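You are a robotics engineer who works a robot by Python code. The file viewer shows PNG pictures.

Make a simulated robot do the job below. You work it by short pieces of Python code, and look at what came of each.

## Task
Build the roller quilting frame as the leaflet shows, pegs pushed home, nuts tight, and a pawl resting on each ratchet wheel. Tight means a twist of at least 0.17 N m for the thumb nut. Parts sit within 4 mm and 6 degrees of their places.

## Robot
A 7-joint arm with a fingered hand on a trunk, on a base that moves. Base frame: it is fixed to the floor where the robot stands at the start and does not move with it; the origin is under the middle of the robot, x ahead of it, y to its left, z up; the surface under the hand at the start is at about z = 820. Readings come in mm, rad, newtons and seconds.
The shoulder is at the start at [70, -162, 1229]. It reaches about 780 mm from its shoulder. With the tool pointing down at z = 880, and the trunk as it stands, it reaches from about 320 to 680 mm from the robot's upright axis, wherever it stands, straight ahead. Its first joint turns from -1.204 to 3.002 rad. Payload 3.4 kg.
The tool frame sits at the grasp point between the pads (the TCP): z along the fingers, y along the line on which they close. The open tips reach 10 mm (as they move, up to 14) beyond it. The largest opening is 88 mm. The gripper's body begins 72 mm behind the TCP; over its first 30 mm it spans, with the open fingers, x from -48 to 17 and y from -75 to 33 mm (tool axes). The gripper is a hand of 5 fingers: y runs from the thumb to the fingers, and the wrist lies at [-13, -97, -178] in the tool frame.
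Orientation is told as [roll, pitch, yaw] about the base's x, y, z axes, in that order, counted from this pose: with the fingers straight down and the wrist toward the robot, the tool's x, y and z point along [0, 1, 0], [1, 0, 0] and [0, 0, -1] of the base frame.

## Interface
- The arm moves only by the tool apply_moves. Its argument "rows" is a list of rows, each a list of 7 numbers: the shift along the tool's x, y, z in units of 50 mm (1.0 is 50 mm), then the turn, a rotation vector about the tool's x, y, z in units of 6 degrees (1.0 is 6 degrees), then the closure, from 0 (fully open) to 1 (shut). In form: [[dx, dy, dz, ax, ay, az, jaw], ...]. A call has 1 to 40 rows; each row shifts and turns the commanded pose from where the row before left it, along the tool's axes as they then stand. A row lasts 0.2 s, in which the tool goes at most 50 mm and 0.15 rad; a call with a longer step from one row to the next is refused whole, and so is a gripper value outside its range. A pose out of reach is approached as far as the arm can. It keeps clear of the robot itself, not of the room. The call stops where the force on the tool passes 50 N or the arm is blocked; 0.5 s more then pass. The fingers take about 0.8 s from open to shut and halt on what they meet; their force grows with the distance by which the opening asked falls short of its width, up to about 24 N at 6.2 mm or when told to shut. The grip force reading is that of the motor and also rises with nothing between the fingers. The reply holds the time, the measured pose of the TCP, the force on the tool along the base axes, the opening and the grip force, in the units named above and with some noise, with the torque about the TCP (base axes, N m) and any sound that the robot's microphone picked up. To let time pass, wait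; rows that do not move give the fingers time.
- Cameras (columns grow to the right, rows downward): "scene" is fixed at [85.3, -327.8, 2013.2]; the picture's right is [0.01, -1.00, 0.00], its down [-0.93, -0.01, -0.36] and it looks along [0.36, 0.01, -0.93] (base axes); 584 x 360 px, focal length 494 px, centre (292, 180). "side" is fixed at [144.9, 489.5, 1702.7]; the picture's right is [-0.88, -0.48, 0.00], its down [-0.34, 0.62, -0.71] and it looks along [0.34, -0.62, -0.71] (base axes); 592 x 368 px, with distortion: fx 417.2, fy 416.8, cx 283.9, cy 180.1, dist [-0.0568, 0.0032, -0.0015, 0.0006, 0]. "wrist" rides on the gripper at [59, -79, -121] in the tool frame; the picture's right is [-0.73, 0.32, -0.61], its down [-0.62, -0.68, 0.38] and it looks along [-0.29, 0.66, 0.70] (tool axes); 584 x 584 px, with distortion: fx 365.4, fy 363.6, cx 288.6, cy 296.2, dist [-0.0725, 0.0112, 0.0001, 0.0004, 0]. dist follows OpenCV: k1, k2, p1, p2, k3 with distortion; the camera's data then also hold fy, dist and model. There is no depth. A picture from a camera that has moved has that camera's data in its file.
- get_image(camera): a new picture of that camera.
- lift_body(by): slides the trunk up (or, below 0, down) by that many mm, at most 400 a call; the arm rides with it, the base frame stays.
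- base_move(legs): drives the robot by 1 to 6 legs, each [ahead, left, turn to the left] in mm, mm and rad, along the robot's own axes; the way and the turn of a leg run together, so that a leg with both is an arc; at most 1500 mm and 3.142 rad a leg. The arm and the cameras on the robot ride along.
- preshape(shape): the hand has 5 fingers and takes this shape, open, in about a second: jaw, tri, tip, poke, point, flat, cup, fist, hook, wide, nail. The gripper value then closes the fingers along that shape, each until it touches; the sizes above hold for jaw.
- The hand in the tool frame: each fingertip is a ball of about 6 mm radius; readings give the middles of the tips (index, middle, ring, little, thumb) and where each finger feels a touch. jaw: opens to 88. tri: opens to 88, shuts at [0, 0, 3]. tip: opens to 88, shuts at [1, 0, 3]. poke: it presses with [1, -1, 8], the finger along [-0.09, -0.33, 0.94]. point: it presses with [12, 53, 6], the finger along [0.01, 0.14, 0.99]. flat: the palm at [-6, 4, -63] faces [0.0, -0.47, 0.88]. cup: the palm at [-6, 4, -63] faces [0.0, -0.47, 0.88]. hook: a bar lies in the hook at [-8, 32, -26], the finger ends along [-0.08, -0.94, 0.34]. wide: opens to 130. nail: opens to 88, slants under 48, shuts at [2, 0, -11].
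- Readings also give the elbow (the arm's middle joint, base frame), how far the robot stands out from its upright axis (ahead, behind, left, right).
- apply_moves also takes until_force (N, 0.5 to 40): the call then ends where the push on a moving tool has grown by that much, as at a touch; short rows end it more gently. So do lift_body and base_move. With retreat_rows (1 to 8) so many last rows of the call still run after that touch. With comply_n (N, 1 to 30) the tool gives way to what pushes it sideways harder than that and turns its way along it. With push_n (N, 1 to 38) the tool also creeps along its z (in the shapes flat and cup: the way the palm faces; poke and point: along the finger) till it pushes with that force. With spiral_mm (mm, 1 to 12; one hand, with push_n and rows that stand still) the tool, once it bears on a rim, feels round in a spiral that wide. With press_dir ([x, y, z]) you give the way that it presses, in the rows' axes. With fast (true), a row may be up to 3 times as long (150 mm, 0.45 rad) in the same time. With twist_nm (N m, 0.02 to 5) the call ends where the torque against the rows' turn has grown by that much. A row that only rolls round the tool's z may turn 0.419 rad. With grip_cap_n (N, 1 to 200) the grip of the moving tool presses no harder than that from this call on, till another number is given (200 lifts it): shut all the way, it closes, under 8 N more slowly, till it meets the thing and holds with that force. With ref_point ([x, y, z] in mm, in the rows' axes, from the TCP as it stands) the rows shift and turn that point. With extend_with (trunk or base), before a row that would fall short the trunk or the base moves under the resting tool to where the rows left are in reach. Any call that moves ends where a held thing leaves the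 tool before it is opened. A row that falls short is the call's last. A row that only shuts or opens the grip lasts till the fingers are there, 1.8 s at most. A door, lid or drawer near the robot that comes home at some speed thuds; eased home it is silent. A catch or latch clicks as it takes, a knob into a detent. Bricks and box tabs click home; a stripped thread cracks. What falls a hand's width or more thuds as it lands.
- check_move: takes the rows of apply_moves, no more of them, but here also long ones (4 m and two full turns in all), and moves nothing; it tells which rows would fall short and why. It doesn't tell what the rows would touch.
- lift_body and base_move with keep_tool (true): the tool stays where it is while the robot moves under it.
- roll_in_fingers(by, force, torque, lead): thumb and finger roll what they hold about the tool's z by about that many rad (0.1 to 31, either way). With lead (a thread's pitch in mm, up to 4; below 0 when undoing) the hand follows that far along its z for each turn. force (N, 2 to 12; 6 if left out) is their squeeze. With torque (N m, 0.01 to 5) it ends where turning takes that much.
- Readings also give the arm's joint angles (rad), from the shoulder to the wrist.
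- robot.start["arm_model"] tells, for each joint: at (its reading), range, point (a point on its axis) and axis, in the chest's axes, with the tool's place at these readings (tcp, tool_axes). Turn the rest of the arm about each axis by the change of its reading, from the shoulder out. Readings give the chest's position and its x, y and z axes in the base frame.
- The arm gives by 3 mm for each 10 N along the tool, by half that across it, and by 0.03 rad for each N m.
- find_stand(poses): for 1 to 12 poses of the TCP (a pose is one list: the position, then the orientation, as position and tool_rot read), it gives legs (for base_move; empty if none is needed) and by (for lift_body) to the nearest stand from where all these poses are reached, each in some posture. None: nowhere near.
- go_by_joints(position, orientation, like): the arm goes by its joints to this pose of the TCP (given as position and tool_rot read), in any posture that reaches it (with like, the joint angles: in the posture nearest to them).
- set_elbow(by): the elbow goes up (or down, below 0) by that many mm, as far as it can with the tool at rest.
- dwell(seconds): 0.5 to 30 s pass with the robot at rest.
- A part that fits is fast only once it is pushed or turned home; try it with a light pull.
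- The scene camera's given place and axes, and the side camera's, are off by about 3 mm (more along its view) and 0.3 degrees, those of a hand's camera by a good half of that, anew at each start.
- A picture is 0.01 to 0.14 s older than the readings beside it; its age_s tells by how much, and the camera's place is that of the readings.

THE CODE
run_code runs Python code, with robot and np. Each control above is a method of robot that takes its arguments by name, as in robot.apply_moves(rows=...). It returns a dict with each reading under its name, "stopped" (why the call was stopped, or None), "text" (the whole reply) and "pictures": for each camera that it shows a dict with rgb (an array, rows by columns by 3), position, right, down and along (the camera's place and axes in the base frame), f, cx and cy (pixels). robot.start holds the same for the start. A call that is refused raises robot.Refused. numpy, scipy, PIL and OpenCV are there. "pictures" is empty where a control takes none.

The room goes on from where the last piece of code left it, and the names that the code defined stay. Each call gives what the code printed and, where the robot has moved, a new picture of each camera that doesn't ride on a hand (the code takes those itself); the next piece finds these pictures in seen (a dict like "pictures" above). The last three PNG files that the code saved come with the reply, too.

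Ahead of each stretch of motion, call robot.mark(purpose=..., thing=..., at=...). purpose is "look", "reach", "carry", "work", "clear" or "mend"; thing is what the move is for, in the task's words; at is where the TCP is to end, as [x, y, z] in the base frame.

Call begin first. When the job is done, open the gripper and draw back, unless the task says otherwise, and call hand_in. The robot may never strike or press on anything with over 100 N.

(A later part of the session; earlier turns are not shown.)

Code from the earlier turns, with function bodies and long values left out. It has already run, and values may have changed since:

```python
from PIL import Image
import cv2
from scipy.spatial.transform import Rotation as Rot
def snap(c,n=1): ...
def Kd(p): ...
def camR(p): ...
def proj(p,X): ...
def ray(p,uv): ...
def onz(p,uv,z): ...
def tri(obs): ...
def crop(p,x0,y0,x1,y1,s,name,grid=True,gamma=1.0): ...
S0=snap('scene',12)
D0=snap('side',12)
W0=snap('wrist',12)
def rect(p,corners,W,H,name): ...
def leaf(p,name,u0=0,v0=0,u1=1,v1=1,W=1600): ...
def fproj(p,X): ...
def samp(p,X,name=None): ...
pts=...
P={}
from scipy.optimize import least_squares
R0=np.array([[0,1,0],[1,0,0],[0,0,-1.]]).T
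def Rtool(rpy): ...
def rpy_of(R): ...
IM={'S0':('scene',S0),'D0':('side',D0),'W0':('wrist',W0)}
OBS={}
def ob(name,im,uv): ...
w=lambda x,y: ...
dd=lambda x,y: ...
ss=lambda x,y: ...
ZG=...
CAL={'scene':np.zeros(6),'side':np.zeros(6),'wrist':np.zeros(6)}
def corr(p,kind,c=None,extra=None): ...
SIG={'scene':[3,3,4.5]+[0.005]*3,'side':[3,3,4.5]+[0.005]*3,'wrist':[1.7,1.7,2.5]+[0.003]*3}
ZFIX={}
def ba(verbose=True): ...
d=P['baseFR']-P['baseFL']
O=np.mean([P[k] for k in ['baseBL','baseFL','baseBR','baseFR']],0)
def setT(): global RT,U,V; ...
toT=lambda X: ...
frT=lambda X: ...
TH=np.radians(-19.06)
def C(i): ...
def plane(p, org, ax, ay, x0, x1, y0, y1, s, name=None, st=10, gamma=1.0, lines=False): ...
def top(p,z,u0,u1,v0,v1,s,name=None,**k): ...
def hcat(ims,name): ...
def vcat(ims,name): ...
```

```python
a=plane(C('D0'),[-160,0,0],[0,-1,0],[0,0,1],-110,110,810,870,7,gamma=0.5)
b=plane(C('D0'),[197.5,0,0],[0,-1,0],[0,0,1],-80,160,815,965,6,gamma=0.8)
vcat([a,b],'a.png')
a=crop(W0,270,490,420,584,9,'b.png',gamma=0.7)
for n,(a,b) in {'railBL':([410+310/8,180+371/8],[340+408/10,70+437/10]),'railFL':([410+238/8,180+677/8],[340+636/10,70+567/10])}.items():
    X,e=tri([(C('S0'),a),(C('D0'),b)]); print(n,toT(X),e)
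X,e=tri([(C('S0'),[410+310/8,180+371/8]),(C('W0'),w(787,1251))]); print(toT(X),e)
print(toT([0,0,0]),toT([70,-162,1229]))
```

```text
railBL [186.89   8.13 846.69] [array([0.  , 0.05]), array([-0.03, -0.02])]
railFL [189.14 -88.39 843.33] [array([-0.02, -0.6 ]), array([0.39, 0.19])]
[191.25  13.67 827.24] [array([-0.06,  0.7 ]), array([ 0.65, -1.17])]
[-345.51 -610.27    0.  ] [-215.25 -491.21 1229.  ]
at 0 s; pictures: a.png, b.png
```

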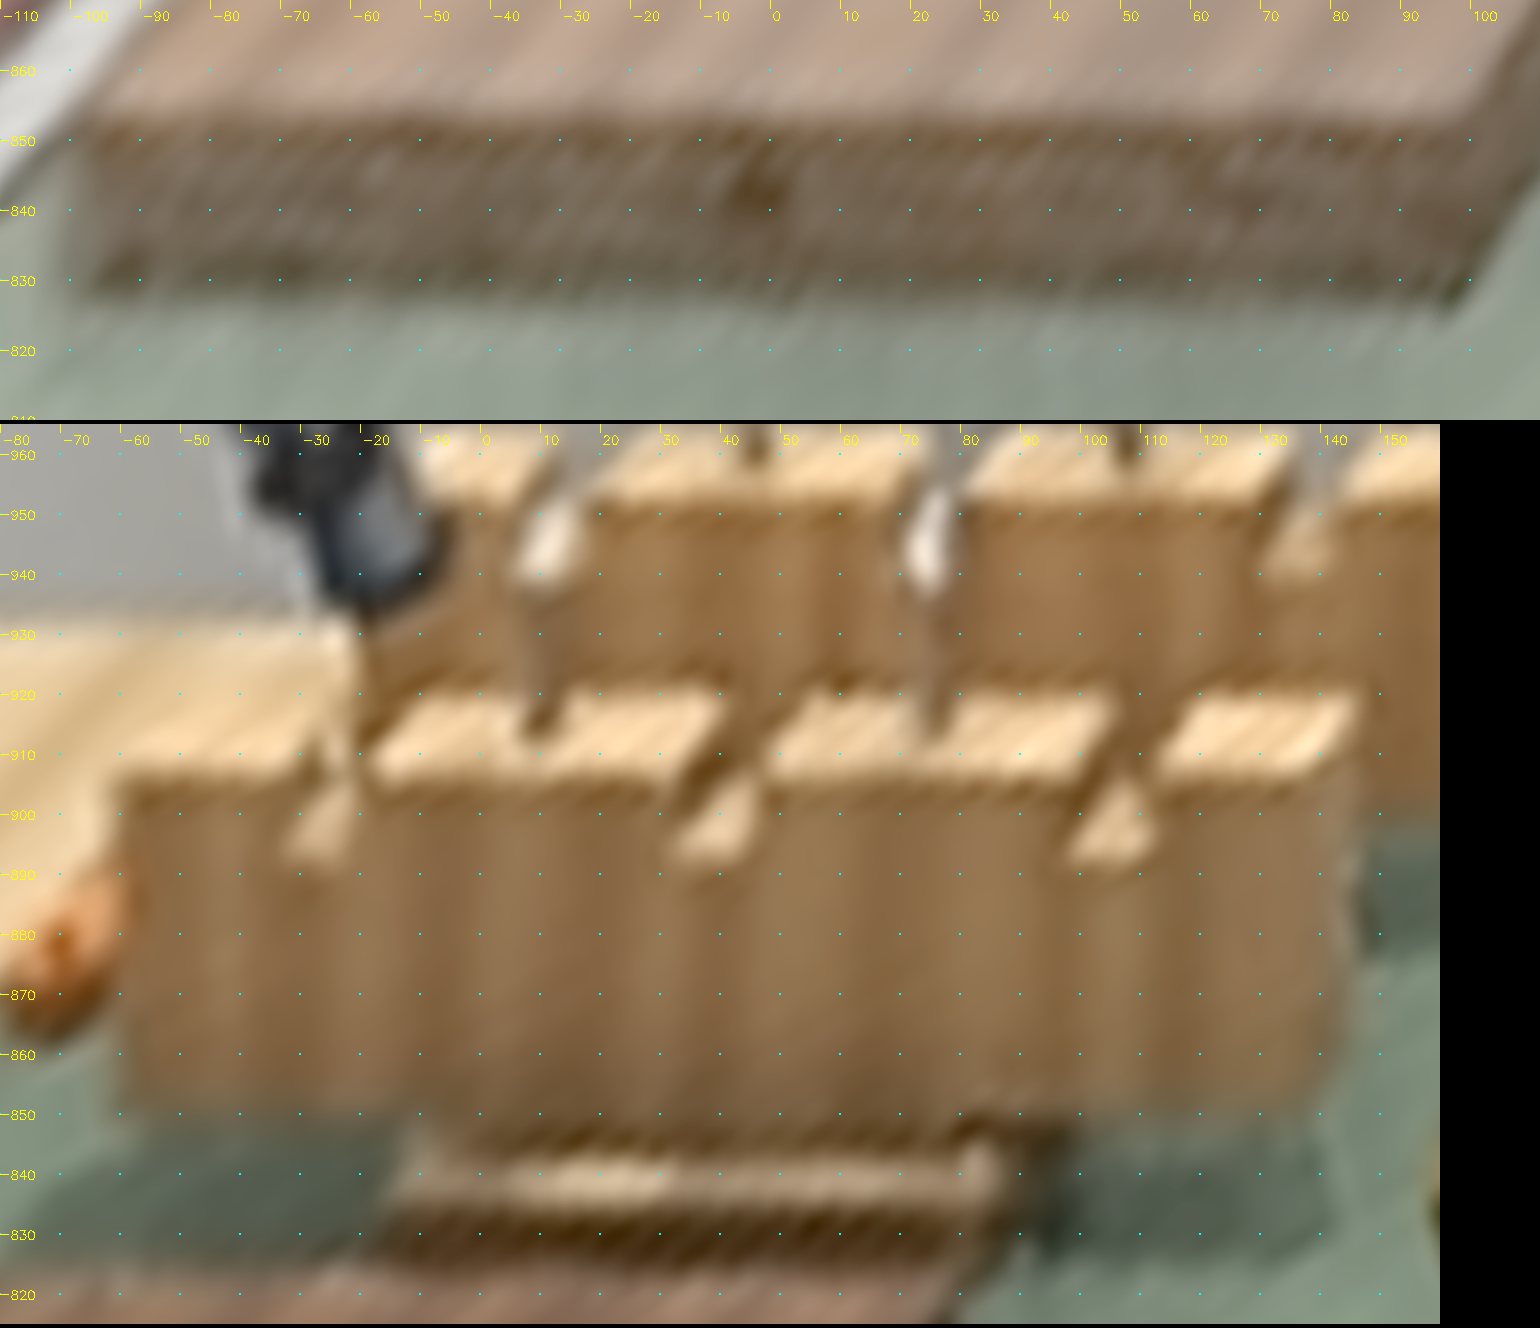

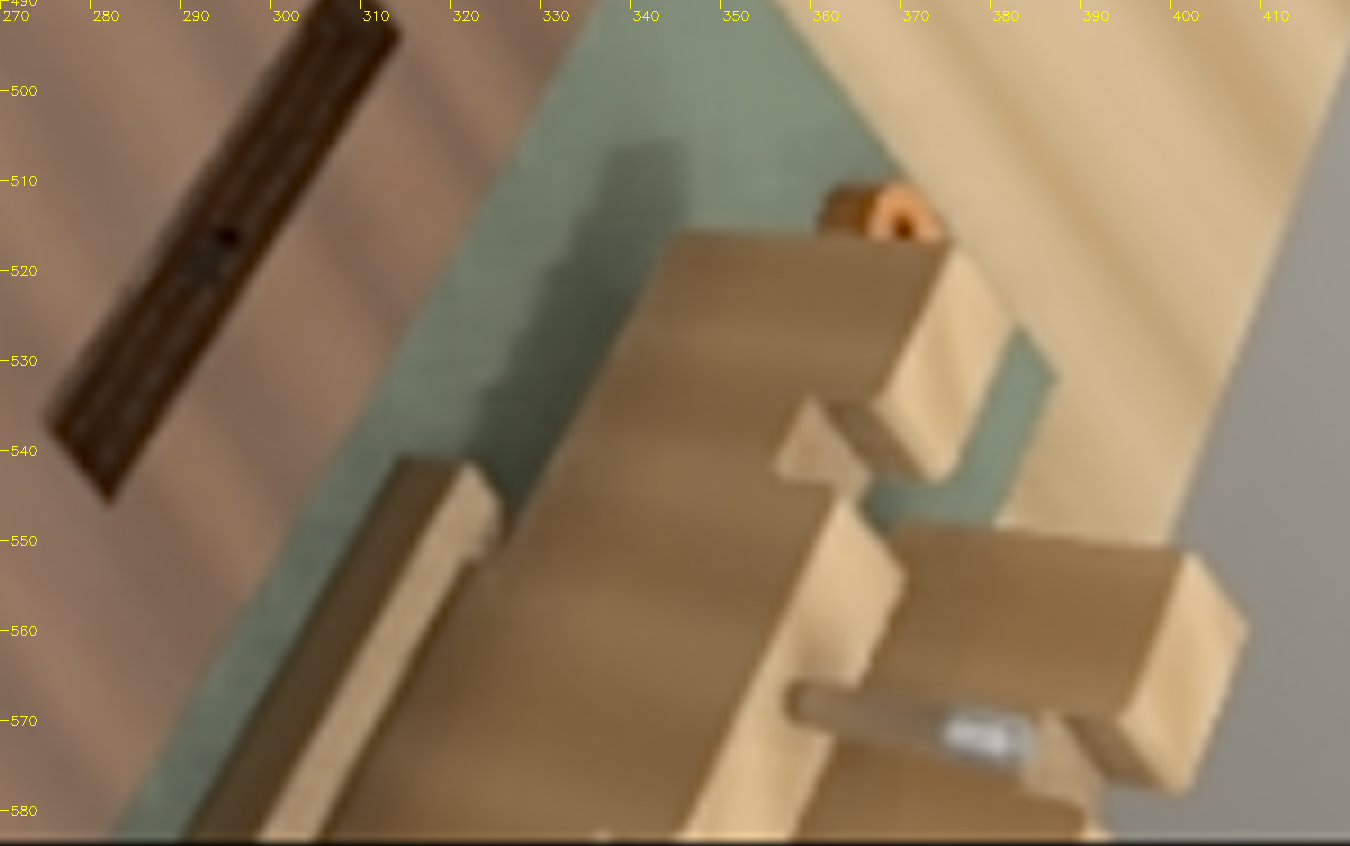

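```python
AM=robot.start['arm_model']
Q0=np.array(AM['at']); AX=np.array(AM['axis'],float); AX/=np.linalg.norm(AX,axis=1,keepdims=True); PT=np.array(AM['point'],float)
RG=np.array(AM['range']); TCP0=np.array(AM['tcp'],float); TA=np.array(AM['tool_axes'],float).T
u_,s_,vt_=np.linalg.svd(TA); TA=u_@vt_
def rod(a,t):
    K=np.array([[0,-a[2],a[1]],[a[2],0,-a[0]],[-a[1],a[0],0]]); return np.eye(3)+np.sin(t)*K+(1-np.cos(t))*K@K
def fk(q):
    R=np.eye(3); t=np.zeros(3); ax=[]; pt=[]
    for i in range(7):
        ax.append(R@AX[i]); pt.append(R@PT[i]+t)
        Ri=rod(AX[i],q[i]-Q0[i]); t=R@(PT[i]-Ri@PT[i])+t; R=R@Ri
    return R@TCP0+t,R@TA,np.array(ax),np.array(pt)
def ik(p,R,q,it=60,center=0.15):
    q=np.array(q,float); mid=RG.mean(1); half=(RG[:,1]-RG[:,0])/2
    for k in range(it):
        x,Rc,ax,pt=fk(q)
        e=np.r_[(p-x)/300,Rot.from_matrix(R@Rc.T).as_rotvec()]
        J=np.vstack([np.cross(ax,x-pt).T/300,ax.T])
        Ji=J.T@np.linalg.inv(J@J.T+1e-3*np.eye(6))
        n=(q-mid)/half; g=-np.sign(n)*np.abs(n)**5*center*(k<it-12)
        dq=Ji@e+(np.eye(7)-Ji@J)@g*2
        dq*=min(1,0.4/np.abs(dq).max()) if np.abs(dq).max()>0 else 1
        q=np.clip(q+dq,RG[:,0],RG[:,1])
    x,Rc,ax,pt=fk(q)
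    err=np.linalg.norm(p-x)+300*np.linalg.norm(Rot.from_matrix(R@Rc.T).as_rotvec())
    return q,err,np.minimum(q-RG[:,0],RG[:,1]-q).min(),pt
def Rz(a): return Rot.from_euler('z',a,degrees=True).as_matrix()
def Rx(a): return Rot.from_euler('x',a,degrees=True).as_matrix()
def Ry(a): return Rot.from_euler('y',a,degrees=True).as_matrix()
RD=np.array([[-1,0,0],[0,1,0],[0,0,-1.]])  # tool in table frame, yaw 0: x=-u,y=+v,z=down
def down(yaw): return Rz(yaw)@RD
def stance(u,v,h,z=1229):  # heading h (deg) relative to the table's +v
    return np.array([u,v,z],float),Rz(90+h)
rng=np.random.default_rng(0)
SEEDS=[Q0,np.array([0,0.6,0.5,1.5,0,0,0]),np.array([0.3,1.2,1.2,1.2,1.,-0.5,1.5]),np.array([0.3,1.2,1.2,1.2,1.,-0.5,-1.5]),np.array([0.8,.5,1.2,1.2,-1.,0.5,2.5]),np.array([0.8,.5,1.2,1.2,-1.,0.5,-2.5])]
def reach(st,pT,RT_,seeds=SEEDS):
    c,Rc=st; best=None
    for s in seeds:
        q,e,m,pt=ik(Rc.T@(np.array(pT,float)-c),Rc.T@RT_,s,it=40)
        sc=m if e<2 else -e/100
        if best is None or sc>best[0]: best=(sc,q,pt@Rc.T+c)
    return best
print(np.linalg.norm(PT[3]-PT[1]),np.linalg.norm(PT[5]-PT[3]))
for q in [np.zeros(7),[0,0,0,1.57,0,0,0]]: print(fk(np.array(q))[0],fk(np.array(q))[3],fk(np.array(q))[2])
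# room at floor level / table outline
for z in [825,0,450]:
    print(z,[toT(x).round() for x in onz(C('S0'),[[54,180],[495,338],[535,144],[143,23],[523,313],[553,325],[583,305],[493,358]],z)])
crop(S0,380,200,584,360,6,'a.png'); crop(D0,380,40,592,300,4.5,'b.png');
```

```text
310.2958749322975 262.6237803398618
[  40.37 -147.7  -770.05] [[  70.1   -92.1     0.2 ]
 [  70.07 -158.6     0.39]
 [  70.02 -158.81  -92.37]
 [  98.52 -159.24 -308.6 ]
 [  69.99 -159.45 -392.18]
 [  70.05 -159.88 -569.67]
 [  69.99 -160.01 -624.73]] [[ 0. -1.  0.]
 [-1.  0.  0.]
 [-0. -0. -1.]
 [ 0. -1.  0.]
 [-0. -0. -1.]
 [ 0. -1.  0.]
 [-0. -0. -1.]]
[ 559.89 -146.71 -367.15] [[  70.1   -92.1     0.2 ]
 [  70.07 -158.6     0.39]
 [  70.02 -158.81  -92.37]
 [  98.52 -159.24 -308.6 ]
 [ 182.07 -159.31 -337.19]
 [ 359.56 -159.31 -337.28]
 [ 414.62 -159.31 -337.38]] [[ 0. -1.  0.]
 [-1.  0.  0.]
 [-0. -0. -1.]
 [ 0. -1.  0.]
 [ 1.  0. -0.]
 [ 0. -1.  0.]
 [ 1.  0. -0.]]
825 [array([-794., -209.,  825.]), array([ 353., -206.,  825.]), array([353., 314., 825.]), array([-795.,  314.,  825.]), array([ 403., -129.,  825.]), array([ 474., -132.,  825.]), array([532., -63., 825.]), array([ 358., -251.,  825.])]
0 [array([-1301.,   -59.,    -0.]), array([641., -55.,  -0.]), array([640., 827.,   0.]), array([-1304.,   826.,     0.]), array([725.,  76.,   0.]), array([844.,  71.,   0.]), array([944., 188.,  -0.]), array([ 648., -130.,   -0.])]
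450 [array([-1024.,  -141.,   450.]), array([ 484., -138.,  450.]), array([483., 547., 450.]), array([-1026.,   546.,   450.]), array([550., -36., 450.]), array([642., -40., 450.]), array([719.,  51., 450.]), array([ 490., -196.,  450.])]
at 0 s; pictures: a.png, b.png
```

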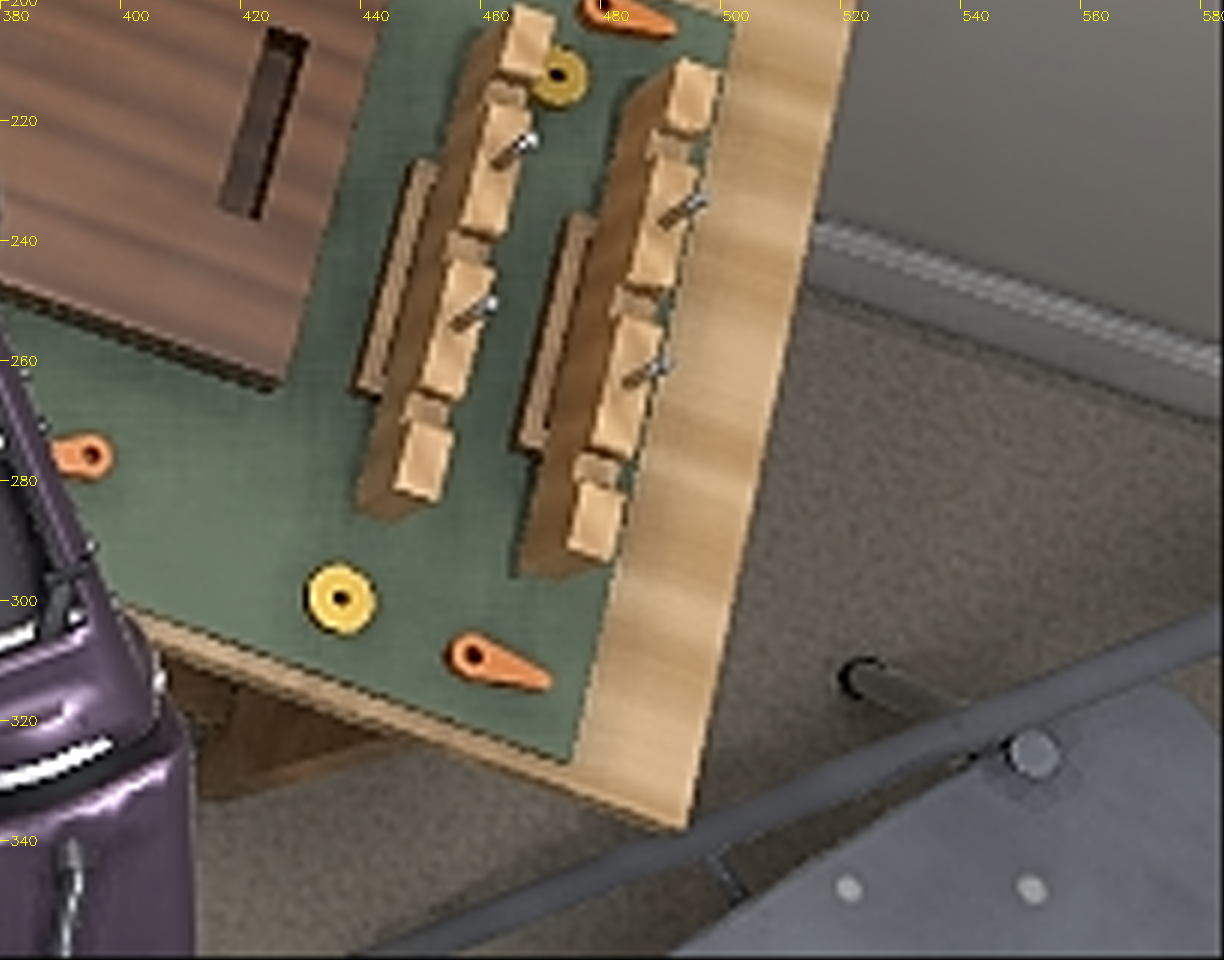

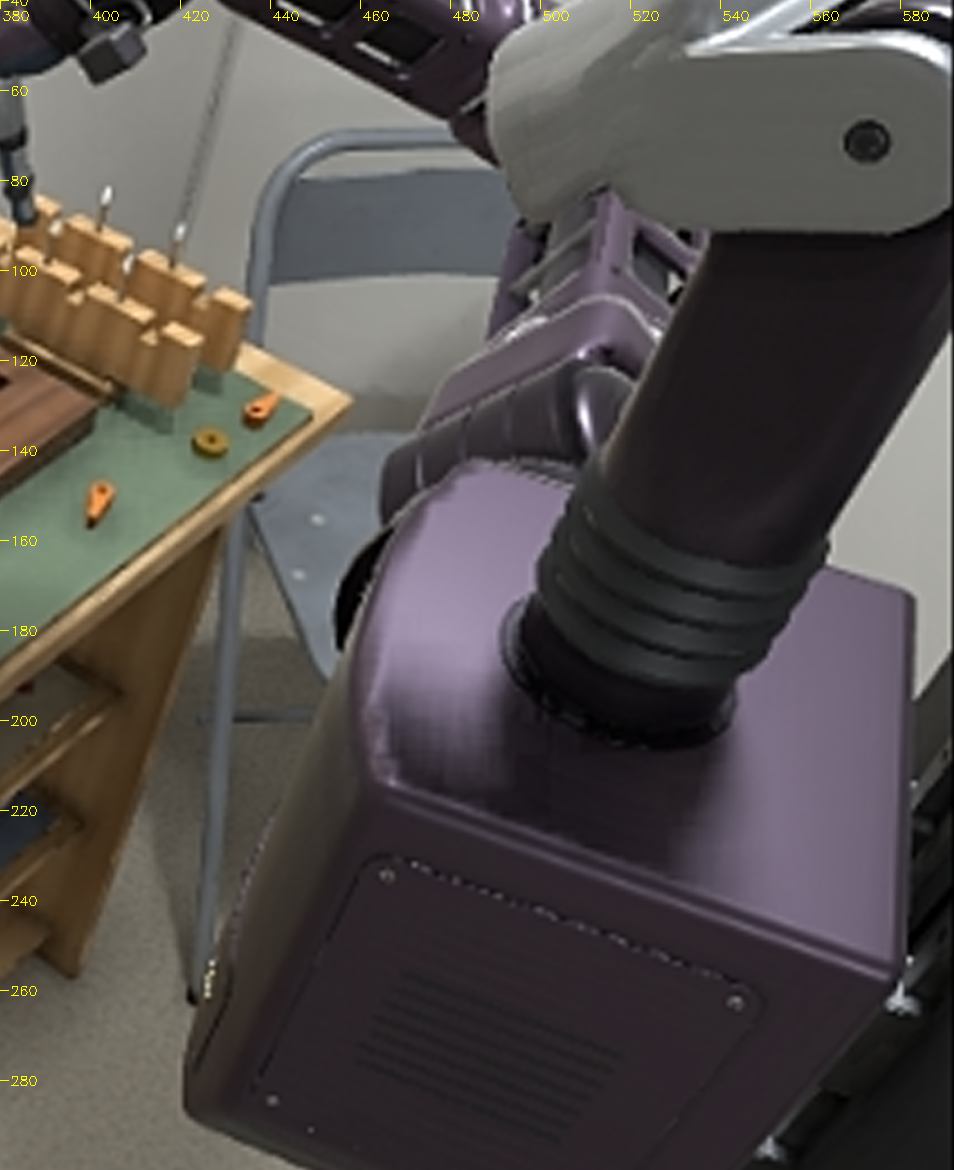

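```python
import time
print('chair foot',toT(onz(C('D0'),[422,262],0)[0]))
top(C('D0'),838,40,140,-190,-110,8,'a.png')
def horiz(al=0):  # tool z toward -u, dipped by al deg, y=+v
    a=np.radians(al); z=np.array([-np.cos(a),0,-np.sin(a)]); y=np.array([0,1.,0]); return np.c_[np.cross(y,z),y,z]
def keyposes(cb=(-115,-45),th=8):
    B=lambda x,y,z:np.r_[Rz(th)[:2,:2]@[x,y]+cb,z]
    K={'bar+':([-146,0,846],down(90)),'bar-':([-146,0,846],down(-90)),
    'w2+':([270,-39,893],down(90)),'w2-':([270,-39,893],down(-90)),
    'sL+':(B(-125,0,900),down(90+th)),'sL-':(B(-125,0,900),down(-90+th)),'sR+':(B(125,0,900),down(90+th)),'sR-':(B(125,0,900),down(-90+th)),
    'peg1':([-594,-171,836],down(0)),'peg2_180':([-464,-171,836],down(180)),'peg2_180t':([-464,-171,836],down(180)@Ry(-30)),'pegL180':(B(-200,0,843),down(180+th)),'pegL180t':(B(-200,0,843),down(180+th)@Ry(30)),'pegR':(B(200,0,843),down(th)),
    'cream':([-595,93,850],down(0)),'capL':([-741,-40,845],down(90)),'nutA':([-729,-148,832],down(45)),'nutD':([233,72,832],down(-45)),
    'wh1':([-632,-92,845],down(30)),'whB':(B(155,66,908),Rz(th)@horiz(0)),'whF':(B(155,-66,908),Rz(th)@horiz(0)),'whB30':(B(155,66,908),Rz(th)@horiz(30)),
    'pawl3':([255,105,832],down(0)),'pawl2':([265,-173,832],down(0))}
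    return K
K=keyposes()
t=time.time()
sts=[stance(-345,-610,19,1229),stance(-300,-520,19,1229),stance(-200,-520,19,1229),stance(-400,-520,19,1229),stance(-300,-520,19,1129),stance(-300,-520,19,1350)]
for k,(p,R) in K.items():
    print(k.ljust(10),np.array([reach(st,p,R)[0] for st in sts]))
print(time.time()-t)
```

```text
chair foot [ 404.53 -247.87    0.  ]
bar+       [0.09 0.33 0.46 0.23 0.29 0.57]
bar-       [ 0.21 -0.14 -0.62  0.08  0.    0.12]
w2+        [-2.42 -1.77 -1.68 -2.5  -1.5  -1.73]
w2-        [-0.6   0.52  0.52 -0.28  0.47  0.47]
sL+        [0.25 0.41 0.44 0.35 0.32 0.46]
sL-        [-0.39 -1.07 -2.22 -0.18 -0.45 -0.99]
sR+        [-1.37  0.07  0.24 -1.29  0.18  0.05]
sR-        [0.38 0.12 0.09 0.4  0.25 0.23]
peg1       [-0.04 -0.67 -1.76 -0.05 -2.09  0.01]
peg2_180   [ 0.02  0.18 -0.04  0.09  0.    0.11]
peg2_180t  [0.23 0.39 0.37 0.35 0.37 0.37]
pegL180    [-1.14 -0.03 -0.43  0.11 -0.11 -0.08]
pegL180t   [-1.99 -0.41 -2.37 -0.15 -1.17 -1.11]
pegR       [0.68 0.63 0.72 0.63 0.35 1.01]
cream      [-0.8  -0.53 -1.98  0.23 -0.11 -1.41]
capL       [-1.15 -1.16 -2.77  0.2  -0.61 -1.86]
nutA       [ 0.03 -0.83 -2.61  0.17  0.01 -2.95]
nutD       [-1.21  0.35  0.47 -0.91  0.49 -0.84]
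wh1        [ 0.28  0.13 -2.71  0.04 -0.64  0.03]
whB        [-1.98 -1.13 -0.32 -2.09 -0.83 -1.83]
whF        [-1.58 -1.42  0.13 -2.13 -0.54 -1.63]
whB30      [-1.13 -0.11  0.51 -0.97  0.19 -0.8 ]
pawl3      [-2.69 -1.24 -0.04 -1.51 -0.89 -1.84]
pawl2      [-0.21  0.4   0.36 -0.42  0.31 -0.1 ]
38.41352367401123
at 0 s; pictures: a.png
```

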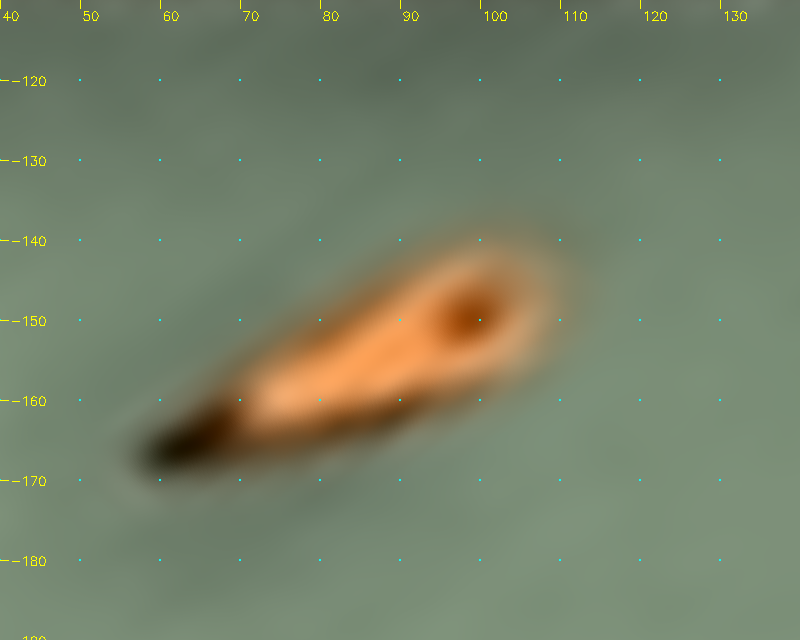

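```python
_x,_R,_ax,_pt=fk(np.zeros(7))
RC0=Rot.from_rotvec([-0.0025,0,0]).as_matrix()
SH=_pt[1].copy(); eU=np.array([28.5,0,-309.]); eF=np.array([-28.5,0,-261.07])
WT=_R.T@(_pt[5]-_x); R7=RC0.T@_R   # wrist in tool; tool axes at zero
print(WT,R7)
PH=np.radians(np.arange(-180,180,4.))
def RyN(a): return Rot.from_euler('y',-np.asarray(a)).as_matrix()
_q4=np.linspace(0.22,2.513,400); _d=np.linalg.norm(eU+RyN(_q4[:,None])@eF,axis=1)
def aik(p,R):
    # chest frame; returns Q (n,7), elbow (n,3), margin
    Wv=RC0.T@(p+R@WT-SH); R=RC0.T@R; d=np.linalg.norm(Wv)
    if d>_d[0] or d<_d[-1]: return None
    q4=np.interp(d,_d[::-1],_q4[::-1]); R4=rod(np.array([0,-1.,0]),q4); w0=eU+R4@eF
    n=Wv/d; a0=w0/np.linalg.norm(w0); A=np.c_[a0,[0,1,0],np.cross(a0,[0,1,0])]
    r=np.cross([0,0,1.],n); r/=np.linalg.norm(r); B=np.c_[n,r,np.cross(n,r)]
    Rs=Rot.from_rotvec(PH[:,None]*n).as_matrix()@(B@A.T)
    e=-Rot.from_matrix(Rs).as_euler('YXZ')
    e2=np.c_[e[:,0]+np.pi,np.pi-e[:,1],e[:,2]+np.pi]; e2=(e2+np.pi)%(2*np.pi)-np.pi
    Rw=np.swapaxes(Rs@R4,1,2)@(R@R7.T)
    f=-Rot.from_matrix(Rw).as_euler('ZYZ'); f2=np.c_[f[:,0]+np.pi,-f[:,1],f[:,2]+np.pi]; f2=(f2+np.pi)%(2*np.pi)-np.pi
    Q=np.vstack([np.c_[a,np.full(len(a),q4),b] for a in (e,e2) for b in (f,f2)])
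    E=np.tile(SH+Rs@eU,(4,1))
    m=np.minimum(Q-RG[:,0],RG[:,1]-Q); m[:,3]=min(q4-0.2,RG[3,1]-q4)
    return Q,E,m.min(1)
import warnings; warnings.filterwarnings('ignore')
def reach2(st,pT,RT_,full=False):
    c,Rc=st; r=aik(Rc.T@(np.array(pT,float)-c),Rc.T@RT_)
    if r is None: return (-9,None,None) if full else -9
    Q,E,m=r; Ew=E@Rc.T+c
    ok=(Ew[:,2]>930)&~((E[:,0]<190)&(E[:,1]>-200))&(Q[:,0]>-1.15)
    ok&=(Q[:,2]>-0.6)   # elbow-out family
    m=np.where(ok,m,-5); i=m.argmax()
    return (m[i],Q[i],Ew[i]) if full else m[i]
r=aik(TCP0,TA); i=np.abs(r[0]-Q0).sum(1).argmin(); print(r[0][i],Q0)
sts=[stance(-345,-610,19,1229)]+[stance(u,-510,19,z) for u in(-450,-350,-250,-150,-50) for z in (1150,1300)]
print(' '*10,[tuple(s[0][[0,2]].astype(int).tolist()) for s in sts])
for k,(p,R) in K.items():
    print(k.ljust(10),np.array([reach2(st,p,R) for st in sts]))
```

```text
[ -12.65  -96.88 -177.86] [[-0.   0.8 -0.6]
 [ 1.   0.   0. ]
 [ 0.  -0.6 -0.8]]
[-1.14  1.46  1.59  2.08  1.49 -1.38  0.41] [-0.92  1.46  1.38  2.08  1.48 -1.41  0.41]
           [(-345, 1229), (-450, 1150), (-450, 1300), (-350, 1150), (-350, 1300), (-250, 1150), (-250, 1300), (-150, 1150), (-150, 1300), (-50, 1150), (-50, 1300)]
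bar+       [-0.01  0.12  0.05  0.18  0.27  0.18  0.31  0.11  0.28 -0.01  0.29]
bar-       [ 0.29  0.3   0.34  0.1   0.17 -0.04  0.03 -0.16 -0.05 -0.22 -0.04]
w2+        [-9.   -9.   -9.   -9.   -9.   -9.   -9.   -0.   -9.    0.37  0.21]
w2-        [-9.   -9.   -9.    0.7   0.19  0.73  0.7   0.53  0.52  0.32  0.3 ]
sL+        [ 0.07  0.58  0.36  0.42  0.34  0.21  0.22  0.01  0.09 -0.2   0.05]
sL-        [ 0.01  0.16  0.06  0.   -0.11 -0.27 -0.24 -0.4  -0.28 -0.39 -0.28]
sR+        [-9.   -9.   -9.    0.12 -0.1   0.42  0.13  0.41  0.24  0.24  0.19]
sR-        [ 0.46  0.63  0.61  0.4   0.4   0.22  0.2   0.07  0.03 -0.09 -0.12]
peg1       [-0.05 -1.76 -0.49 -1.73 -0.55 -1.61 -0.48 -9.   -9.   -9.   -9.  ]
peg2_180   [-0.04 -0.18 -0.1  -0.29 -0.18 -0.35 -0.18 -0.27 -9.   -9.   -9.  ]
peg2_180t  [-0.02 -0.04  0.03 -0.18 -0.09 -0.3  -0.16 -0.33  0.03 -9.   -9.  ]
pegL180    [-0.19  0.16  0.19  0.01  0.11 -0.09  0.03 -0.14 -9.   -9.   -9.  ]
pegL180t   [-9.    0.01  0.11 -0.08  0.05 -0.16 -9.   -9.   -9.   -9.   -9.  ]
pegR       [ 0.65  0.5  -9.    0.44  0.9   0.46  0.9   0.42  0.8   0.23  0.51]
cream      [-9.    0.02  0.37  0.08 -9.   -9.   -9.   -9.   -9.   -9.   -9.  ]
capL       [-9.    0.02  0.21 -0.03 -9.   -9.   -9.   -9.   -9.   -9.   -9.  ]
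nutA       [-0.07 -1.66 -0.43 -0.18 -0.13 -9.   -9.   -9.   -9.   -9.   -9.  ]
nutD       [-9.   -9.   -9.    0.16 -9.    0.65  0.29  0.55  0.6   0.33  0.42]
wh1        [ 0.18 -0.52 -0.34 -0.57 -0.38 -0.14 -9.   -9.   -9.   -9.   -9.  ]
whB        [-9.   -9.   -9.   -9.   -9.   -0.04 -9.    0.42 -9.    0.41  0.25]
whF        [-9.   -9.   -9.   -9.   -9.    0.1  -9.    0.38  0.14  0.61  0.48]
whB30      [-9.   -9.   -9.   -9.   -9.    0.45 -9.    0.62  0.53  0.79  0.76]
pawl3      [-9.   -9.   -9.   -9.   -9.   -9.   -9.    0.74 -9.    0.62  0.78]
pawl2      [-9.   -9.   -9.    0.38 -9.    0.45  0.54  0.46  0.51  0.15  0.5 ]
at 0 s; pictures: none, as the robot has not moved
```

```python
PH=np.radians(np.arange(-180,180,6.))
cb=np.array([-35,-25.]); th=17
B=lambda x,y,z:np.r_[Rz(th)[:2,:2]@[x,y]+cb,z]
def search(poses,us,vs,hs,zs,n=8):
    out=[]
    for u in us:
        for v in vs:
            for h in hs:
                for z in zs:
                    st=stance(u,v,h,z); ms=[]
                    for alts in poses.values():
                        m=max(reach2(st,p,R) for p,R in alts); ms.append(m)
                        if m<-0.1: break
                    if len(ms)==len(poses): out.append((min(ms),u,v,h,z,np.array(ms)))
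    out.sort(key=lambda a:-a[0]); print(list(poses))
    for o in out[:n]: print(round(o[0],2),o[1:5],o[5])
    return out
t=time.time()
ph1={'w2':[([270,-39,893],down(-90))],'w2up':[([270,-39,960],down(-90))],'sL':[([-125,0,898],down(-90))],'sLup':[([-125,0,960],down(-90))],'sR':[([125,0,898],down(-90))],'drag':[(B(-125,0,898),down(-73))]}
o1=search(ph1,[-450,-400,-350,-300,-250],[-610,-560,-510],[-20,0,19],[1150,1229,1300,1370])
print(time.time()-t)
```

```text
['w2', 'w2up', 'sL', 'sLup', 'sR', 'drag']
0.22 (-400, -510, 19, 1150) [0.3  0.41 0.25 0.25 0.72 0.22]
0.14 (-350, -510, 19, 1150) [0.7  0.72 0.15 0.15 0.67 0.14]
0.13 (-350, -560, 19, 1150) [0.4  0.49 0.2  0.19 0.67 0.13]
0.08 (-300, -560, 19, 1150) [0.69 0.67 0.11 0.12 0.59 0.08]
0.06 (-300, -610, 19, 1150) [0.32 0.42 0.19 0.17 0.61 0.06]
0.05 (-350, -510, 19, 1300) [0.19 0.61 0.17 0.15 0.69 0.05]
0.04 (-300, -510, 19, 1150) [0.72 0.76 0.07 0.04 0.56 0.08]
0.02 (-350, -510, 19, 1229) [0.62 0.68 0.16 0.16 0.66 0.02]
0.41236305236816406
at 0 s; pictures: none, as the robot has not moved
```

```python
t=time.time()
ph2={'pegL':[(B(-229,0,843),down(180+th))],'pegLin':[(B(-170,0,843),down(180+th))],'peg1':[([-594,-171,836],down(0))],'peg2':[([-464,-171,836],down(0))],'pegR':[(B(229,0,843),down(th))]}
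o2=search(ph2,[-650,-600,-550,-500,-450,-400],[-660,-610,-560,-510],[-20,0,19],[1150,1229,1300,1370])
ph2b={k:v for k,v in ph2.items() if k!='pegR' and k!='peg2'}
o2=search(ph2b,[-650,-600,-550,-500,-450,-400],[-660,-610,-560,-510],[-20,0,19],[1150,1229,1300,1370])
ph3={'cream':[([-595,93,850],down(0))],'blue':[([-595,-11,850],down(0))],'rB':[(B(0,66,908),down(th))],'capL':[([-741,-40,845],down(90))],'capLp':[(B(-125,-23,935),down(90+th)),(B(-125,23,935),down(-90+th))],'capR':[([-310,60,845],down(0))],'capRp':[(B(125,0,935),down(-90+th))]}
o3=search(ph3,[-600,-550,-500,-450,-400],[-560,-510],[-20,0,19],[1150,1229,1300,1370])
print(time.time()-t)
```

```text
['pegL', 'pegLin', 'peg1', 'peg2', 'pegR']
-9 (-650, -510, 19, 1229) [ 0.32  0.22 -0.01  0.09 -9.  ]
-9 (-650, -510, 19, 1300) [ 0.27  0.09  0.26  0.35 -9.  ]
-9 (-600, -510, 19, 1300) [ 0.29  0.23  0.15  0.32 -9.  ]
-9 (-550, -560, 19, 1300) [ 0.2   0.06  0.05  0.29 -9.  ]
['pegL', 'pegLin', 'peg1']
0.15 (-600, -510, 19, 1300) [0.29 0.23 0.15]
0.09 (-650, -510, 19, 1300) [0.27 0.09 0.26]
0.05 (-550, -560, 19, 1300) [0.2  0.06 0.05]
-0.01 (-650, -510, 19, 1229) [ 0.32  0.22 -0.01]
-0.12 (-600, -510, 19, 1229) [ 0.33  0.29 -0.12]
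-0.17 (-650, -510, 0, 1229) [ 0.23  0.07 -0.17]
-0.17 (-600, -560, 19, 1229) [ 0.23  0.1  -0.17]
-0.17 (-550, -510, 19, 1300) [ 0.3   0.28 -0.17]
['cream', 'blue', 'rB', 'capL', 'capLp', 'capR', 'capRp']
0.11 (-450, -510, 19, 1300) [0.36 0.11 0.9  0.22 0.24 0.48 0.69]
0.1 (-500, -560, 19, 1229) [0.28 0.1  0.57 0.22 0.37 0.47 0.32]
0.09 (-450, -560, 19, 1229) [0.31 0.09 0.72 0.24 0.27 0.33 0.71]
0.03 (-400, -510, 19, 1229) [0.21 0.03 0.94 0.12 0.53 0.19 0.71]
-0.03 (-500, -510, 0, 1229) [ 0.13  0.01  0.43 -0.03  0.07  0.25  0.64]
-0.05 (-400, -560, 19, 1150) [ 0.17 -0.05  0.66  0.1   0.3   0.13  0.73]
-0.07 (-450, -510, 19, 1229) [ 0.18 -0.07  0.69  0.22  0.41  0.29  0.7 ]
-9 (-550, -510, 0, 1229) [ 0.21 -0.02  0.36  0.07  0.2   0.33 -9.  ]
1.315509557723999
at 0 s; pictures: none, as the robot has not moved
```

```python
t=time.time()
HS=[19,35,50,65,80]; ZS=[1100,1150,1229,1300,1370]; VS=[-660,-610,-560,-510]
o1=search(ph1,range(-500,-150,50),VS,HS,ZS)
o2=search(ph2,range(-650,-300,50),VS,HS,ZS)
o3=search(ph3,range(-650,-300,50),VS,HS,ZS)
o4=search({**ph2,**ph3},range(-650,-300,25),VS,HS,ZS)
def rollR(R,a): return R@Rz(a)
ph5={'whB':[(B(160,66,908),Rz(th)@horiz(0)@Rz(-25))],'whF':[(B(160,-66,908),Rz(th)@horiz(0)@Rz(-25))],'whF2':[(B(220,-66,908),Rz(th)@horiz(0)@Rz(-25))],'whB2':[(B(220,66,908),Rz(th)@horiz(0)@Rz(-25))]}
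print(Rz(th)@horiz(0)@Rz(-25))
o5=search(ph5,range(-300,150,50),VS,HS,ZS)
ph5={'whB':[(B(160,66,908),Rz(th)@horiz(0)@Rz(25))],'whF':[(B(160,-66,908),Rz(th)@horiz(0)@Rz(25))],'whF2':[(B(220,-66,908),Rz(th)@horiz(0)@Rz(25))],'whB2':[(B(220,66,908),Rz(th)@horiz(0)@Rz(25))]}
o5=search(ph5,range(-300,150,50),VS,HS,ZS)
print(time.time()-t)
```

```text
['w2', 'w2up', 'sL', 'sLup', 'sR', 'drag']
0.46 (-200, -610, 65, 1150) [0.65 0.58 0.62 0.66 0.8  0.46]
0.45 (-200, -610, 65, 1229) [0.48 0.45 0.57 0.64 0.57 0.52]
0.43 (-200, -610, 65, 1100) [0.63 0.45 0.67 0.65 0.68 0.43]
0.42 (-250, -610, 50, 1100) [0.62 0.55 0.56 0.57 0.73 0.42]
0.42 (-250, -610, 50, 1150) [0.59 0.6  0.57 0.56 0.69 0.42]
0.4 (-200, -660, 50, 1150) [0.52 0.59 0.5  0.46 0.62 0.4 ]
0.4 (-200, -660, 50, 1100) [0.58 0.56 0.48 0.41 0.66 0.4 ]
0.4 (-200, -560, 65, 1300) [0.58 0.57 0.54 0.57 0.5  0.4 ]
['pegL', 'pegLin', 'peg1', 'peg2', 'pegR']
-9 (-650, -510, 19, 1229) [ 0.32  0.22 -0.01  0.09 -9.  ]
-9 (-650, -510, 19, 1300) [ 0.27  0.09  0.26  0.35 -9.  ]
-9 (-650, -510, 35, 1229) [ 0.33  0.22  0.    0.1  -9.  ]
-9 (-650, -510, 35, 1300) [ 0.26  0.08  0.27  0.27 -9.  ]
-9 (-600, -610, 35, 1150) [ 0.16 -0.07  0.05  0.04 -9.  ]
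-9 (-600, -560, 35, 1229) [ 0.26  0.15 -0.07  0.12 -9.  ]
-9 (-600, -560, 50, 1229) [ 0.3   0.1   0.02  0.13 -9.  ]
-9 (-600, -510, 19, 1300) [ 0.29  0.23  0.15  0.32 -9.  ]
['cream', 'blue', 'rB', 'capL', 'capLp', 'capR', 'capRp']
0.38 (-350, -560, 80, 1300) [0.66 0.39 0.39 0.78 0.62 0.51 0.38]
0.32 (-350, -610, 65, 1229) [0.58 0.32 0.36 0.47 0.64 0.45 0.58]
0.3 (-350, -510, 80, 1370) [0.58 0.3  0.41 0.76 0.33 0.6  0.42]
0.28 (-400, -510, 65, 1370) [0.53 0.28 0.49 0.79 0.4  0.67 0.41]
0.28 (-350, -510, 80, 1300) [0.53 0.28 0.3  0.87 0.48 0.46 0.65]
0.28 (-350, -560, 65, 1300) [0.51 0.28 0.39 0.62 0.49 0.53 0.59]
0.27 (-350, -610, 65, 1150) [0.53 0.31 0.27 0.32 0.57 0.51 0.73]
0.26 (-400, -560, 65, 1300) [0.48 0.26 0.45 0.67 0.44 0.54 0.38]
['pegL', 'pegLin', 'peg1', 'peg2', 'pegR', 'cream', 'blue', 'rB', 'capL', 'capLp', 'capR', 'capRp']
[[ 0.12 -0.26 -0.96]
 [-0.4   0.87 -0.29]
 [ 0.91  0.42  0.  ]]
['whB', 'whF', 'whF2', 'whB2']
0.23 (100, -510, 35, 1100) [0.45 0.5  0.35 0.23]
0.15 (100, -510, 50, 1100) [0.38 0.23 0.22 0.15]
0.08 (100, -510, 35, 1150) [0.32 0.44 0.25 0.08]
0.06 (50, -510, 35, 1100) [0.31 0.39 0.18 0.06]
0.01 (100, -510, 19, 1150) [0.29 0.51 0.32 0.01]
0.0 (100, -510, 65, 1100) [0.25 0.12 0.07 0.  ]
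-0.0 (100, -510, 50, 1150) [ 0.25  0.33  0.13 -0.  ]
-0.04 (100, -560, 35, 1100) [ 0.28  0.49  0.29 -0.04]
['whB', 'whF', 'whF2', 'whB2']
0.45 (100, -510, 19, 1100) [0.63 0.56 0.56 0.45]
0.42 (100, -510, 35, 1150) [0.57 0.55 0.43 0.42]
0.42 (100, -510, 19, 1150) [0.56 0.68 0.54 0.42]
0.4 (100, -510, 35, 1100) [0.59 0.43 0.4  0.45]
0.35 (50, -510, 19, 1100) [0.51 0.6  0.41 0.35]
0.34 (100, -560, 35, 1100) [0.5  0.59 0.43 0.34]
0.31 (100, -510, 35, 1229) [0.5  0.67 0.52 0.31]
0.29 (50, -510, 35, 1100) [0.48 0.37 0.29 0.3 ]
13.82402229309082
at 0 s; pictures: none, as the robot has not moved
```

```python
cb=np.array([-128,-57.]); th=0
def mk(y):
    return {'w1':[([205,-39,893],down(y))],'w2':[([270,-39,893],down(y))],'w2up':[([270,-39,950],down(y))],'sL':[([-125,0,898],down(y))],'sLup':[([-125,0,950],down(y))],'drag':[([-250,-66,898],down(y+12))],'sR':[([-5,-14,898],down(y+12))],'drag2':[([-3,-57,898],down(y))]}
o1=search(mk(-90),range(-500,-100,50),VS,HS,ZS,6)
o1=search(mk(90),range(-300,150,50),VS,HS,ZS,6)
ph2={'pegL':[(B(-229,0,843),down(180+th))],'pegLin':[(B(-170,0,843),down(180+th))],'peg1':[([-594,-171,836],down(0))],'peg2':[([-464,-171,836],down(0))],'pegR':[(B(229,0,843),down(th))]}
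ph3={'cream':[([-595,93,850],down(0))],'blue':[([-595,-11,850],down(0))],'rB':[(B(0,66,908),down(th))],'capL':[([-741,-40,845],down(90))],'capLp':[(B(-125,-23,935),down(90+th)),(B(-125,23,935),down(-90+th))],'capR':[([-320,60,845],down(0))],'capRp':[(B(125,0,935),down(-90+th))]}
o2=search(ph2,range(-700,-300,25),VS,[0]+HS,ZS,5)
o2=search({k:v for k,v in ph2.items() if k not in('pegR',)},range(-700,-300,25),VS,[0]+HS,ZS,5)
o3=search(ph3,range(-650,-300,50),VS,HS,ZS,5)
for roll in (0,25,50,75):
    Rh=Rz(th)@horiz(0)@Rz(roll)
    ph5={'whB':[(B(160,66,908),Rh)],'whF':[(B(160,-66,908),Rh)],'whF2':[(B(200,-66,908),Rh)],'whB2':[(B(200,66,908),Rh)]}
    print('roll',roll); o5=search(ph5,range(-300,0,50),VS,[0]+HS,ZS,3)
    ph5['wh1']=[([-632,-92,845],down(y)) for y in (40,60,80)]
    o5=search(ph5,range(-300,0,25),VS,[0]+HS,ZS,2)
```

```text
['w1', 'w2', 'w2up', 'sL', 'sLup', 'drag', 'sR', 'drag2']
0.54 (-150, -610, 80, 1150) [0.78 0.69 0.54 0.67 0.72 0.6  0.77 0.66]
0.48 (-150, -610, 80, 1229) [0.58 0.48 0.65 0.55 0.62 0.56 0.62 0.61]
0.45 (-150, -660, 65, 1150) [0.8  0.62 0.6  0.52 0.51 0.45 0.69 0.69]
0.44 (-150, -660, 65, 1100) [0.66 0.61 0.52 0.51 0.44 0.45 0.71 0.75]
0.44 (-200, -560, 80, 1229) [0.82 0.44 0.62 0.53 0.64 0.46 0.72 0.63]
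0.43 (-150, -560, 80, 1300) [0.63 0.59 0.74 0.45 0.53 0.45 0.46 0.43]
['w1', 'w2', 'w2up', 'sL', 'sLup', 'drag', 'sR', 'drag2']
0.35 (0, -510, 35, 1370) [0.68 0.46 0.35 0.46 0.35 0.35 0.46 0.7 ]
0.34 (50, -510, 35, 1370) [0.73 0.63 0.42 0.46 0.34 0.39 0.4  0.61]
0.33 (0, -510, 50, 1370) [0.34 0.35 0.33 0.77 0.7  0.49 0.77 0.74]
0.33 (100, -510, 35, 1370) [0.79 0.74 0.75 0.42 0.33 0.37 0.33 0.52]
0.32 (100, -510, 50, 1370) [0.43 0.43 0.32 0.59 0.48 0.49 0.64 0.83]
0.31 (50, -510, 50, 1300) [0.34 0.37 0.35 0.55 0.54 0.31 0.74 0.59]
['pegL', 'pegLin', 'peg1', 'peg2', 'pegR']
0.02 (-350, -610, 65, 1150) [0.15 0.14 0.04 0.02 0.32]
0.02 (-325, -610, 65, 1150) [0.15 0.15 0.02 0.07 0.26]
-0.03 (-325, -610, 65, 1229) [ 0.02  0.04 -0.03  0.07  0.44]
-0.07 (-350, -610, 50, 1100) [ 0.05  0.07 -0.07  0.05  0.31]
-0.09 (-325, -510, 80, 1229) [ 0.31  0.49 -0.09 -0.02  0.24]
['pegL', 'pegLin', 'peg1', 'peg2']
0.23 (-525, -510, 65, 1370) [0.26 0.24 0.28 0.23]
0.2 (-500, -510, 65, 1370) [0.25 0.24 0.2  0.26]
0.18 (-550, -510, 65, 1370) [0.22 0.18 0.34 0.23]
0.16 (-475, -510, 80, 1370) [0.39 0.3  0.18 0.16]
0.15 (-475, -510, 65, 1370) [0.28 0.24 0.15 0.3 ]
['cream', 'blue', 'rB', 'capL', 'capLp', 'capR', 'capRp']
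0.53 (-400, -610, 80, 1300) [0.74 0.53 0.55 0.7  0.58 0.59 0.66]
0.47 (-400, -660, 80, 1229) [0.62 0.62 0.47 0.59 0.7  0.5  0.5 ]
0.44 (-350, -610, 80, 1300) [0.57 0.52 0.55 0.44 0.49 0.57 0.56]
0.43 (-550, -560, 35, 1370) [0.61 0.44 0.54 0.56 0.53 0.75 0.43]
0.43 (-450, -560, 80, 1300) [0.69 0.44 0.43 1.03 0.68 0.55 0.62]
roll 0
['whB', 'whF', 'whF2', 'whB2']
0.59 (-50, -560, 19, 1229) [0.59 0.79 0.7  0.59]
0.58 (-50, -510, 19, 1229) [0.77 0.69 0.58 0.66]
0.54 (-50, -560, 19, 1150) [0.56 0.54 0.58 0.57]
['whB', 'whF', 'whF2', 'whB2', 'wh1']
0.21 (-125, -560, 50, 1150) [0.33 0.29 0.21 0.26 0.41]
0.2 (-175, -560, 35, 1150) [0.4  0.3  0.21 0.23 0.2 ]
roll 25
['whB', 'whF', 'whF2', 'whB2']
0.62 (-50, -510, 0, 1229) [0.77 0.62 0.68 0.7 ]
0.61 (-50, -560, 19, 1229) [0.7  0.67 0.75 0.61]
0.6 (-50, -560, 0, 1229) [0.66 0.77 0.74 0.6 ]
['whB', 'whF', 'whF2', 'whB2', 'wh1']
0.2 (-175, -560, 35, 1150) [0.4  0.29 0.23 0.29 0.2 ]
0.19 (-200, -560, 35, 1150) [0.32 0.26 0.2  0.19 0.28]
roll 50
['whB', 'whF', 'whF2', 'whB2']
0.61 (-50, -560, 19, 1229) [0.75 0.61 0.62 0.63]
0.58 (-50, -510, 19, 1300) [0.72 0.63 0.58 0.62]
0.57 (-50, -610, 19, 1150) [0.62 0.57 0.64 0.57]
['whB', 'whF', 'whF2', 'whB2', 'wh1']
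0.15 (-175, -560, 35, 1150) [0.36 0.22 0.15 0.26 0.2 ]
0.15 (-150, -510, 50, 1300) [0.29 0.21 0.17 0.15 0.33]
roll 75
['whB', 'whF', 'whF2', 'whB2']
0.49 (-50, -510, 19, 1229) [0.59 0.49 0.49 0.54]
0.47 (-50, -510, 19, 1300) [0.53 0.73 0.73 0.47]
0.46 (-50, -510, 35, 1370) [0.58 0.51 0.47 0.46]
['whB', 'whF', 'whF2', 'whB2', 'wh1']
0.15 (-175, -510, 35, 1229) [0.29 0.28 0.2  0.23 0.15]
0.1 (-175, -560, 35, 1150) [0.21 0.22 0.1  0.11 0.2 ]
at 0 s; pictures: none, as the robot has not moved
```

```python
from scipy.spatial.transform import Slerp
ST={'r':robot.start,'jaw':0.0}
def pose(r=None):
    r=r or ST['r']; return toT(r['position']),RT.T@Rtool(r['tool_rot'])
def yawof(R): return np.degrees(np.arctan2(-R[0,1],R[1,1]))
def show(r,full=False):
    p,R=pose(r); 
    print('t',r.get('time'),'stop',r['stopped'],'| T',p,'yaw %.2f'%yawof(R),'z',R[:,2].round(3),'| F',np.array(r['wrist_force'])@RT,'M',(np.array(r['wrist_torque'])@RT).round(2),'w',r['width'],'g',r['grip_force'],'q',np.array(r['joint angles']))
    known=('time','position','tool_rot','wrist_force','wrist_torque','width','grip_force','shape','fingertips','joint angles','elbow','trunk travel','robot x','stands out','chest','at ')
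    for l in r['text'].split('\n'):
        if full or not l.startswith(known): print('   ',l)
def upd(r,full=False):
    ST['r']=r; show(r,full); return r
def mkrows(p,R,poses):
    rows=[]
    for p2,R2,j in poses:
        rows.append([*(R.T@(p2-p)/50),*(Rot.from_matrix(R.T@R2).as_rotvec()/np.radians(6)),float(np.clip(j,0,1))]); p,R=p2,R2
    return [[float(x) for x in r] for r in rows]
def plan(wps,start=None,vmax=42,wmax=0.135,blend=25,ease=True,j0=None):
    # wps: list of (p,R,jaw); None keeps the previous
    p,R=start or pose(); j=ST['jaw'] if j0 is None else j0
    Ps=[np.array(p,float)];Rs=[R];Js=[j]
    for a,b,c in wps:
        Ps.append(Ps[-1] if a is None else np.array(a,float)); Rs.append(Rs[-1] if b is None else b); Js.append(Js[-1] if c is None else c)
    L=[max(np.linalg.norm(Ps[i+1]-Ps[i]),np.linalg.norm(Rot.from_matrix(Rs[i].T@Rs[i+1]).as_rotvec())*vmax/wmax,1e-3) for i in range(len(Ps)-1)]
    Sx=np.r_[0,np.cumsum(L)]; tot=Sx[-1]
    sl=Slerp(Sx,Rot.from_matrix(np.array(Rs))); Pa=np.array(Ps)
    def at(s):
        b=min(blend,s,tot-s); ss=np.clip(s+np.linspace(-b,b,9),0,tot)
        return np.array([np.interp(ss,Sx,Pa[:,k]).mean() for k in range(3)]),sl(ss).mean().as_matrix(),np.interp(s,Sx,Js)
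    n=1
    while True:
        w=np.ones(n)
        if ease and n>=4: w[0]=0.5; w[-1]=0.3; w[-2]=0.7
        elif ease and n>=2: w[-1]=0.5
        if tot/w.sum()<=vmax: break
        n+=1
    ss=np.cumsum(w)/w.sum()*tot; ss[-1]=tot
    poses=[at(s) for s in ss]
    return mkrows(Ps[0],Rs[0],poses),poses
def run(rows,**k):
    for i in range(0,len(rows),40):
        r=robot.apply_moves(rows=rows[i:i+40],**k); ST['jaw']=rows[min(i+39,len(rows)-1)][6]; upd(r)
        if r['stopped']: break
    return r
def chk(wps,**k):
    rows,poses=plan(wps,**k); r=robot.check_move(rows=rows[:40]); print(len(rows),r['text']); return r
def mark(purpose,thing,pT): robot.mark(purpose=purpose,thing=thing,at=[float(x) for x in frT(pT)])
def curst(r=None):
    r=r or ST['r']; return toT(r['chest position']),RT.T@np.array(r['chest axes']).T
def leg_to(u,v,h):
    c,Rc=curst(); h0=np.degrees(np.arctan2(Rc[1,0],Rc[0,0]))-90; d=Rc.T@(np.array([u,v,c[2]])-c); a=np.radians(h-h0)
    # arc: body-frame twist that gives the chord d
    if abs(a)>1e-3:
        Vm=np.array([[np.sin(a),-(1-np.cos(a))],[1-np.cos(a),np.sin(a)]])/a; t=np.linalg.solve(Vm,d[:2])
    else: t=d[:2]
    return [float(t[0]),float(t[1]),float(a)]
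def wj(w): return float(np.clip(1-w/88.,0,1))
print(pose(),curst())
for st in [stance(-200,-590,60,1229),stance(-225,-590,55,1229),stance(-200,-600,65,1229)]:
    print({k:round(reach2(st,*v[0]),2) for k,v in mk(-90).items()},reach2(st,[125,-25,1000],down(-90)))
print(reach2(curst(),[125,-25,1000],down(-90),True))
r=chk([([110,-30,1010],down(-90),wj(44))]); print(r.keys())
print([robot.get_image(camera='wrist')['pictures']['wrist']['position'] for i in range(3)])
```

```text
(array([-107.95, -117.06, 1155.1 ]), array([[-0.94, -0.33, -0.  ],
       [-0.33,  0.94, -0.  ],
       [ 0.  , -0.  , -1.  ]])) (array([-342.95, -610.34, 1229.  ]), array([[-0.33, -0.95,  0.  ],
       [ 0.95, -0.33,  0.  ],
       [ 0.  ,  0.  ,  1.  ]]))
{'w1': np.float64(0.69), 'w2': np.float64(0.71), 'w2up': np.float64(0.65), 'sL': np.float64(0.57), 'sLup': np.float64(0.61), 'drag': np.float64(0.29), 'sR': np.float64(0.61), 'drag2': np.float64(0.57)} 0.8116499517664768
{'w1': np.float64(0.6), 'w2': np.float64(0.43), 'w2up': np.float64(0.6), 'sL': np.float64(0.57), 'sLup': np.float64(0.57), 'drag': np.float64(0.25), 'sR': np.float64(0.61), 'drag2': np.float64(0.59)} 0.7857089860323297
{'w1': np.float64(0.69), 'w2': np.float64(0.57), 'w2up': np.float64(0.49), 'sL': np.float64(0.58), 'sLup': np.float64(0.61), 'drag': np.float64(0.38), 'sR': np.float64(0.59), 'drag2': np.float64(0.57)} 0.8364780844738138
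(np.float64(0.6362402128430831), array([ 1.63,  0.36,  1.87,  1.08, -2.2 , -0.78,  0.72]), array([-181.38, -184.06, 1237.81]))
16 would fall short: row 5, 7, 9, 11, 12, 13 (row 5: joint 1, 6 at its end (1 is at the shoulder); short by 8.0 mm and 0.07 rad; another posture of the arm reaches the last pose; with extend_with the robot looks for a place from which the rows are in reach)
fingertips at the last pose, as now bent (base frame): [[389.0, -668.0, 1009.0], [375.0, -664.0, 1008.0], [362.0, -659.0, 1011.0], [350.0, -653.0, 1027.0], [417.0, -572.0, 1010.0]]
dict_keys(['stopped', 'text', 'would fall short', 'fingertips at the last pose, as now bent (base frame)', 'pictures'])
[array([ 309.8, -325.6, 1276.3]), array([ 309.8, -325.6, 1276.3]), array([ 309.8, -325.6, 1276.3])]
at 0 s; pictures: scene, side
```

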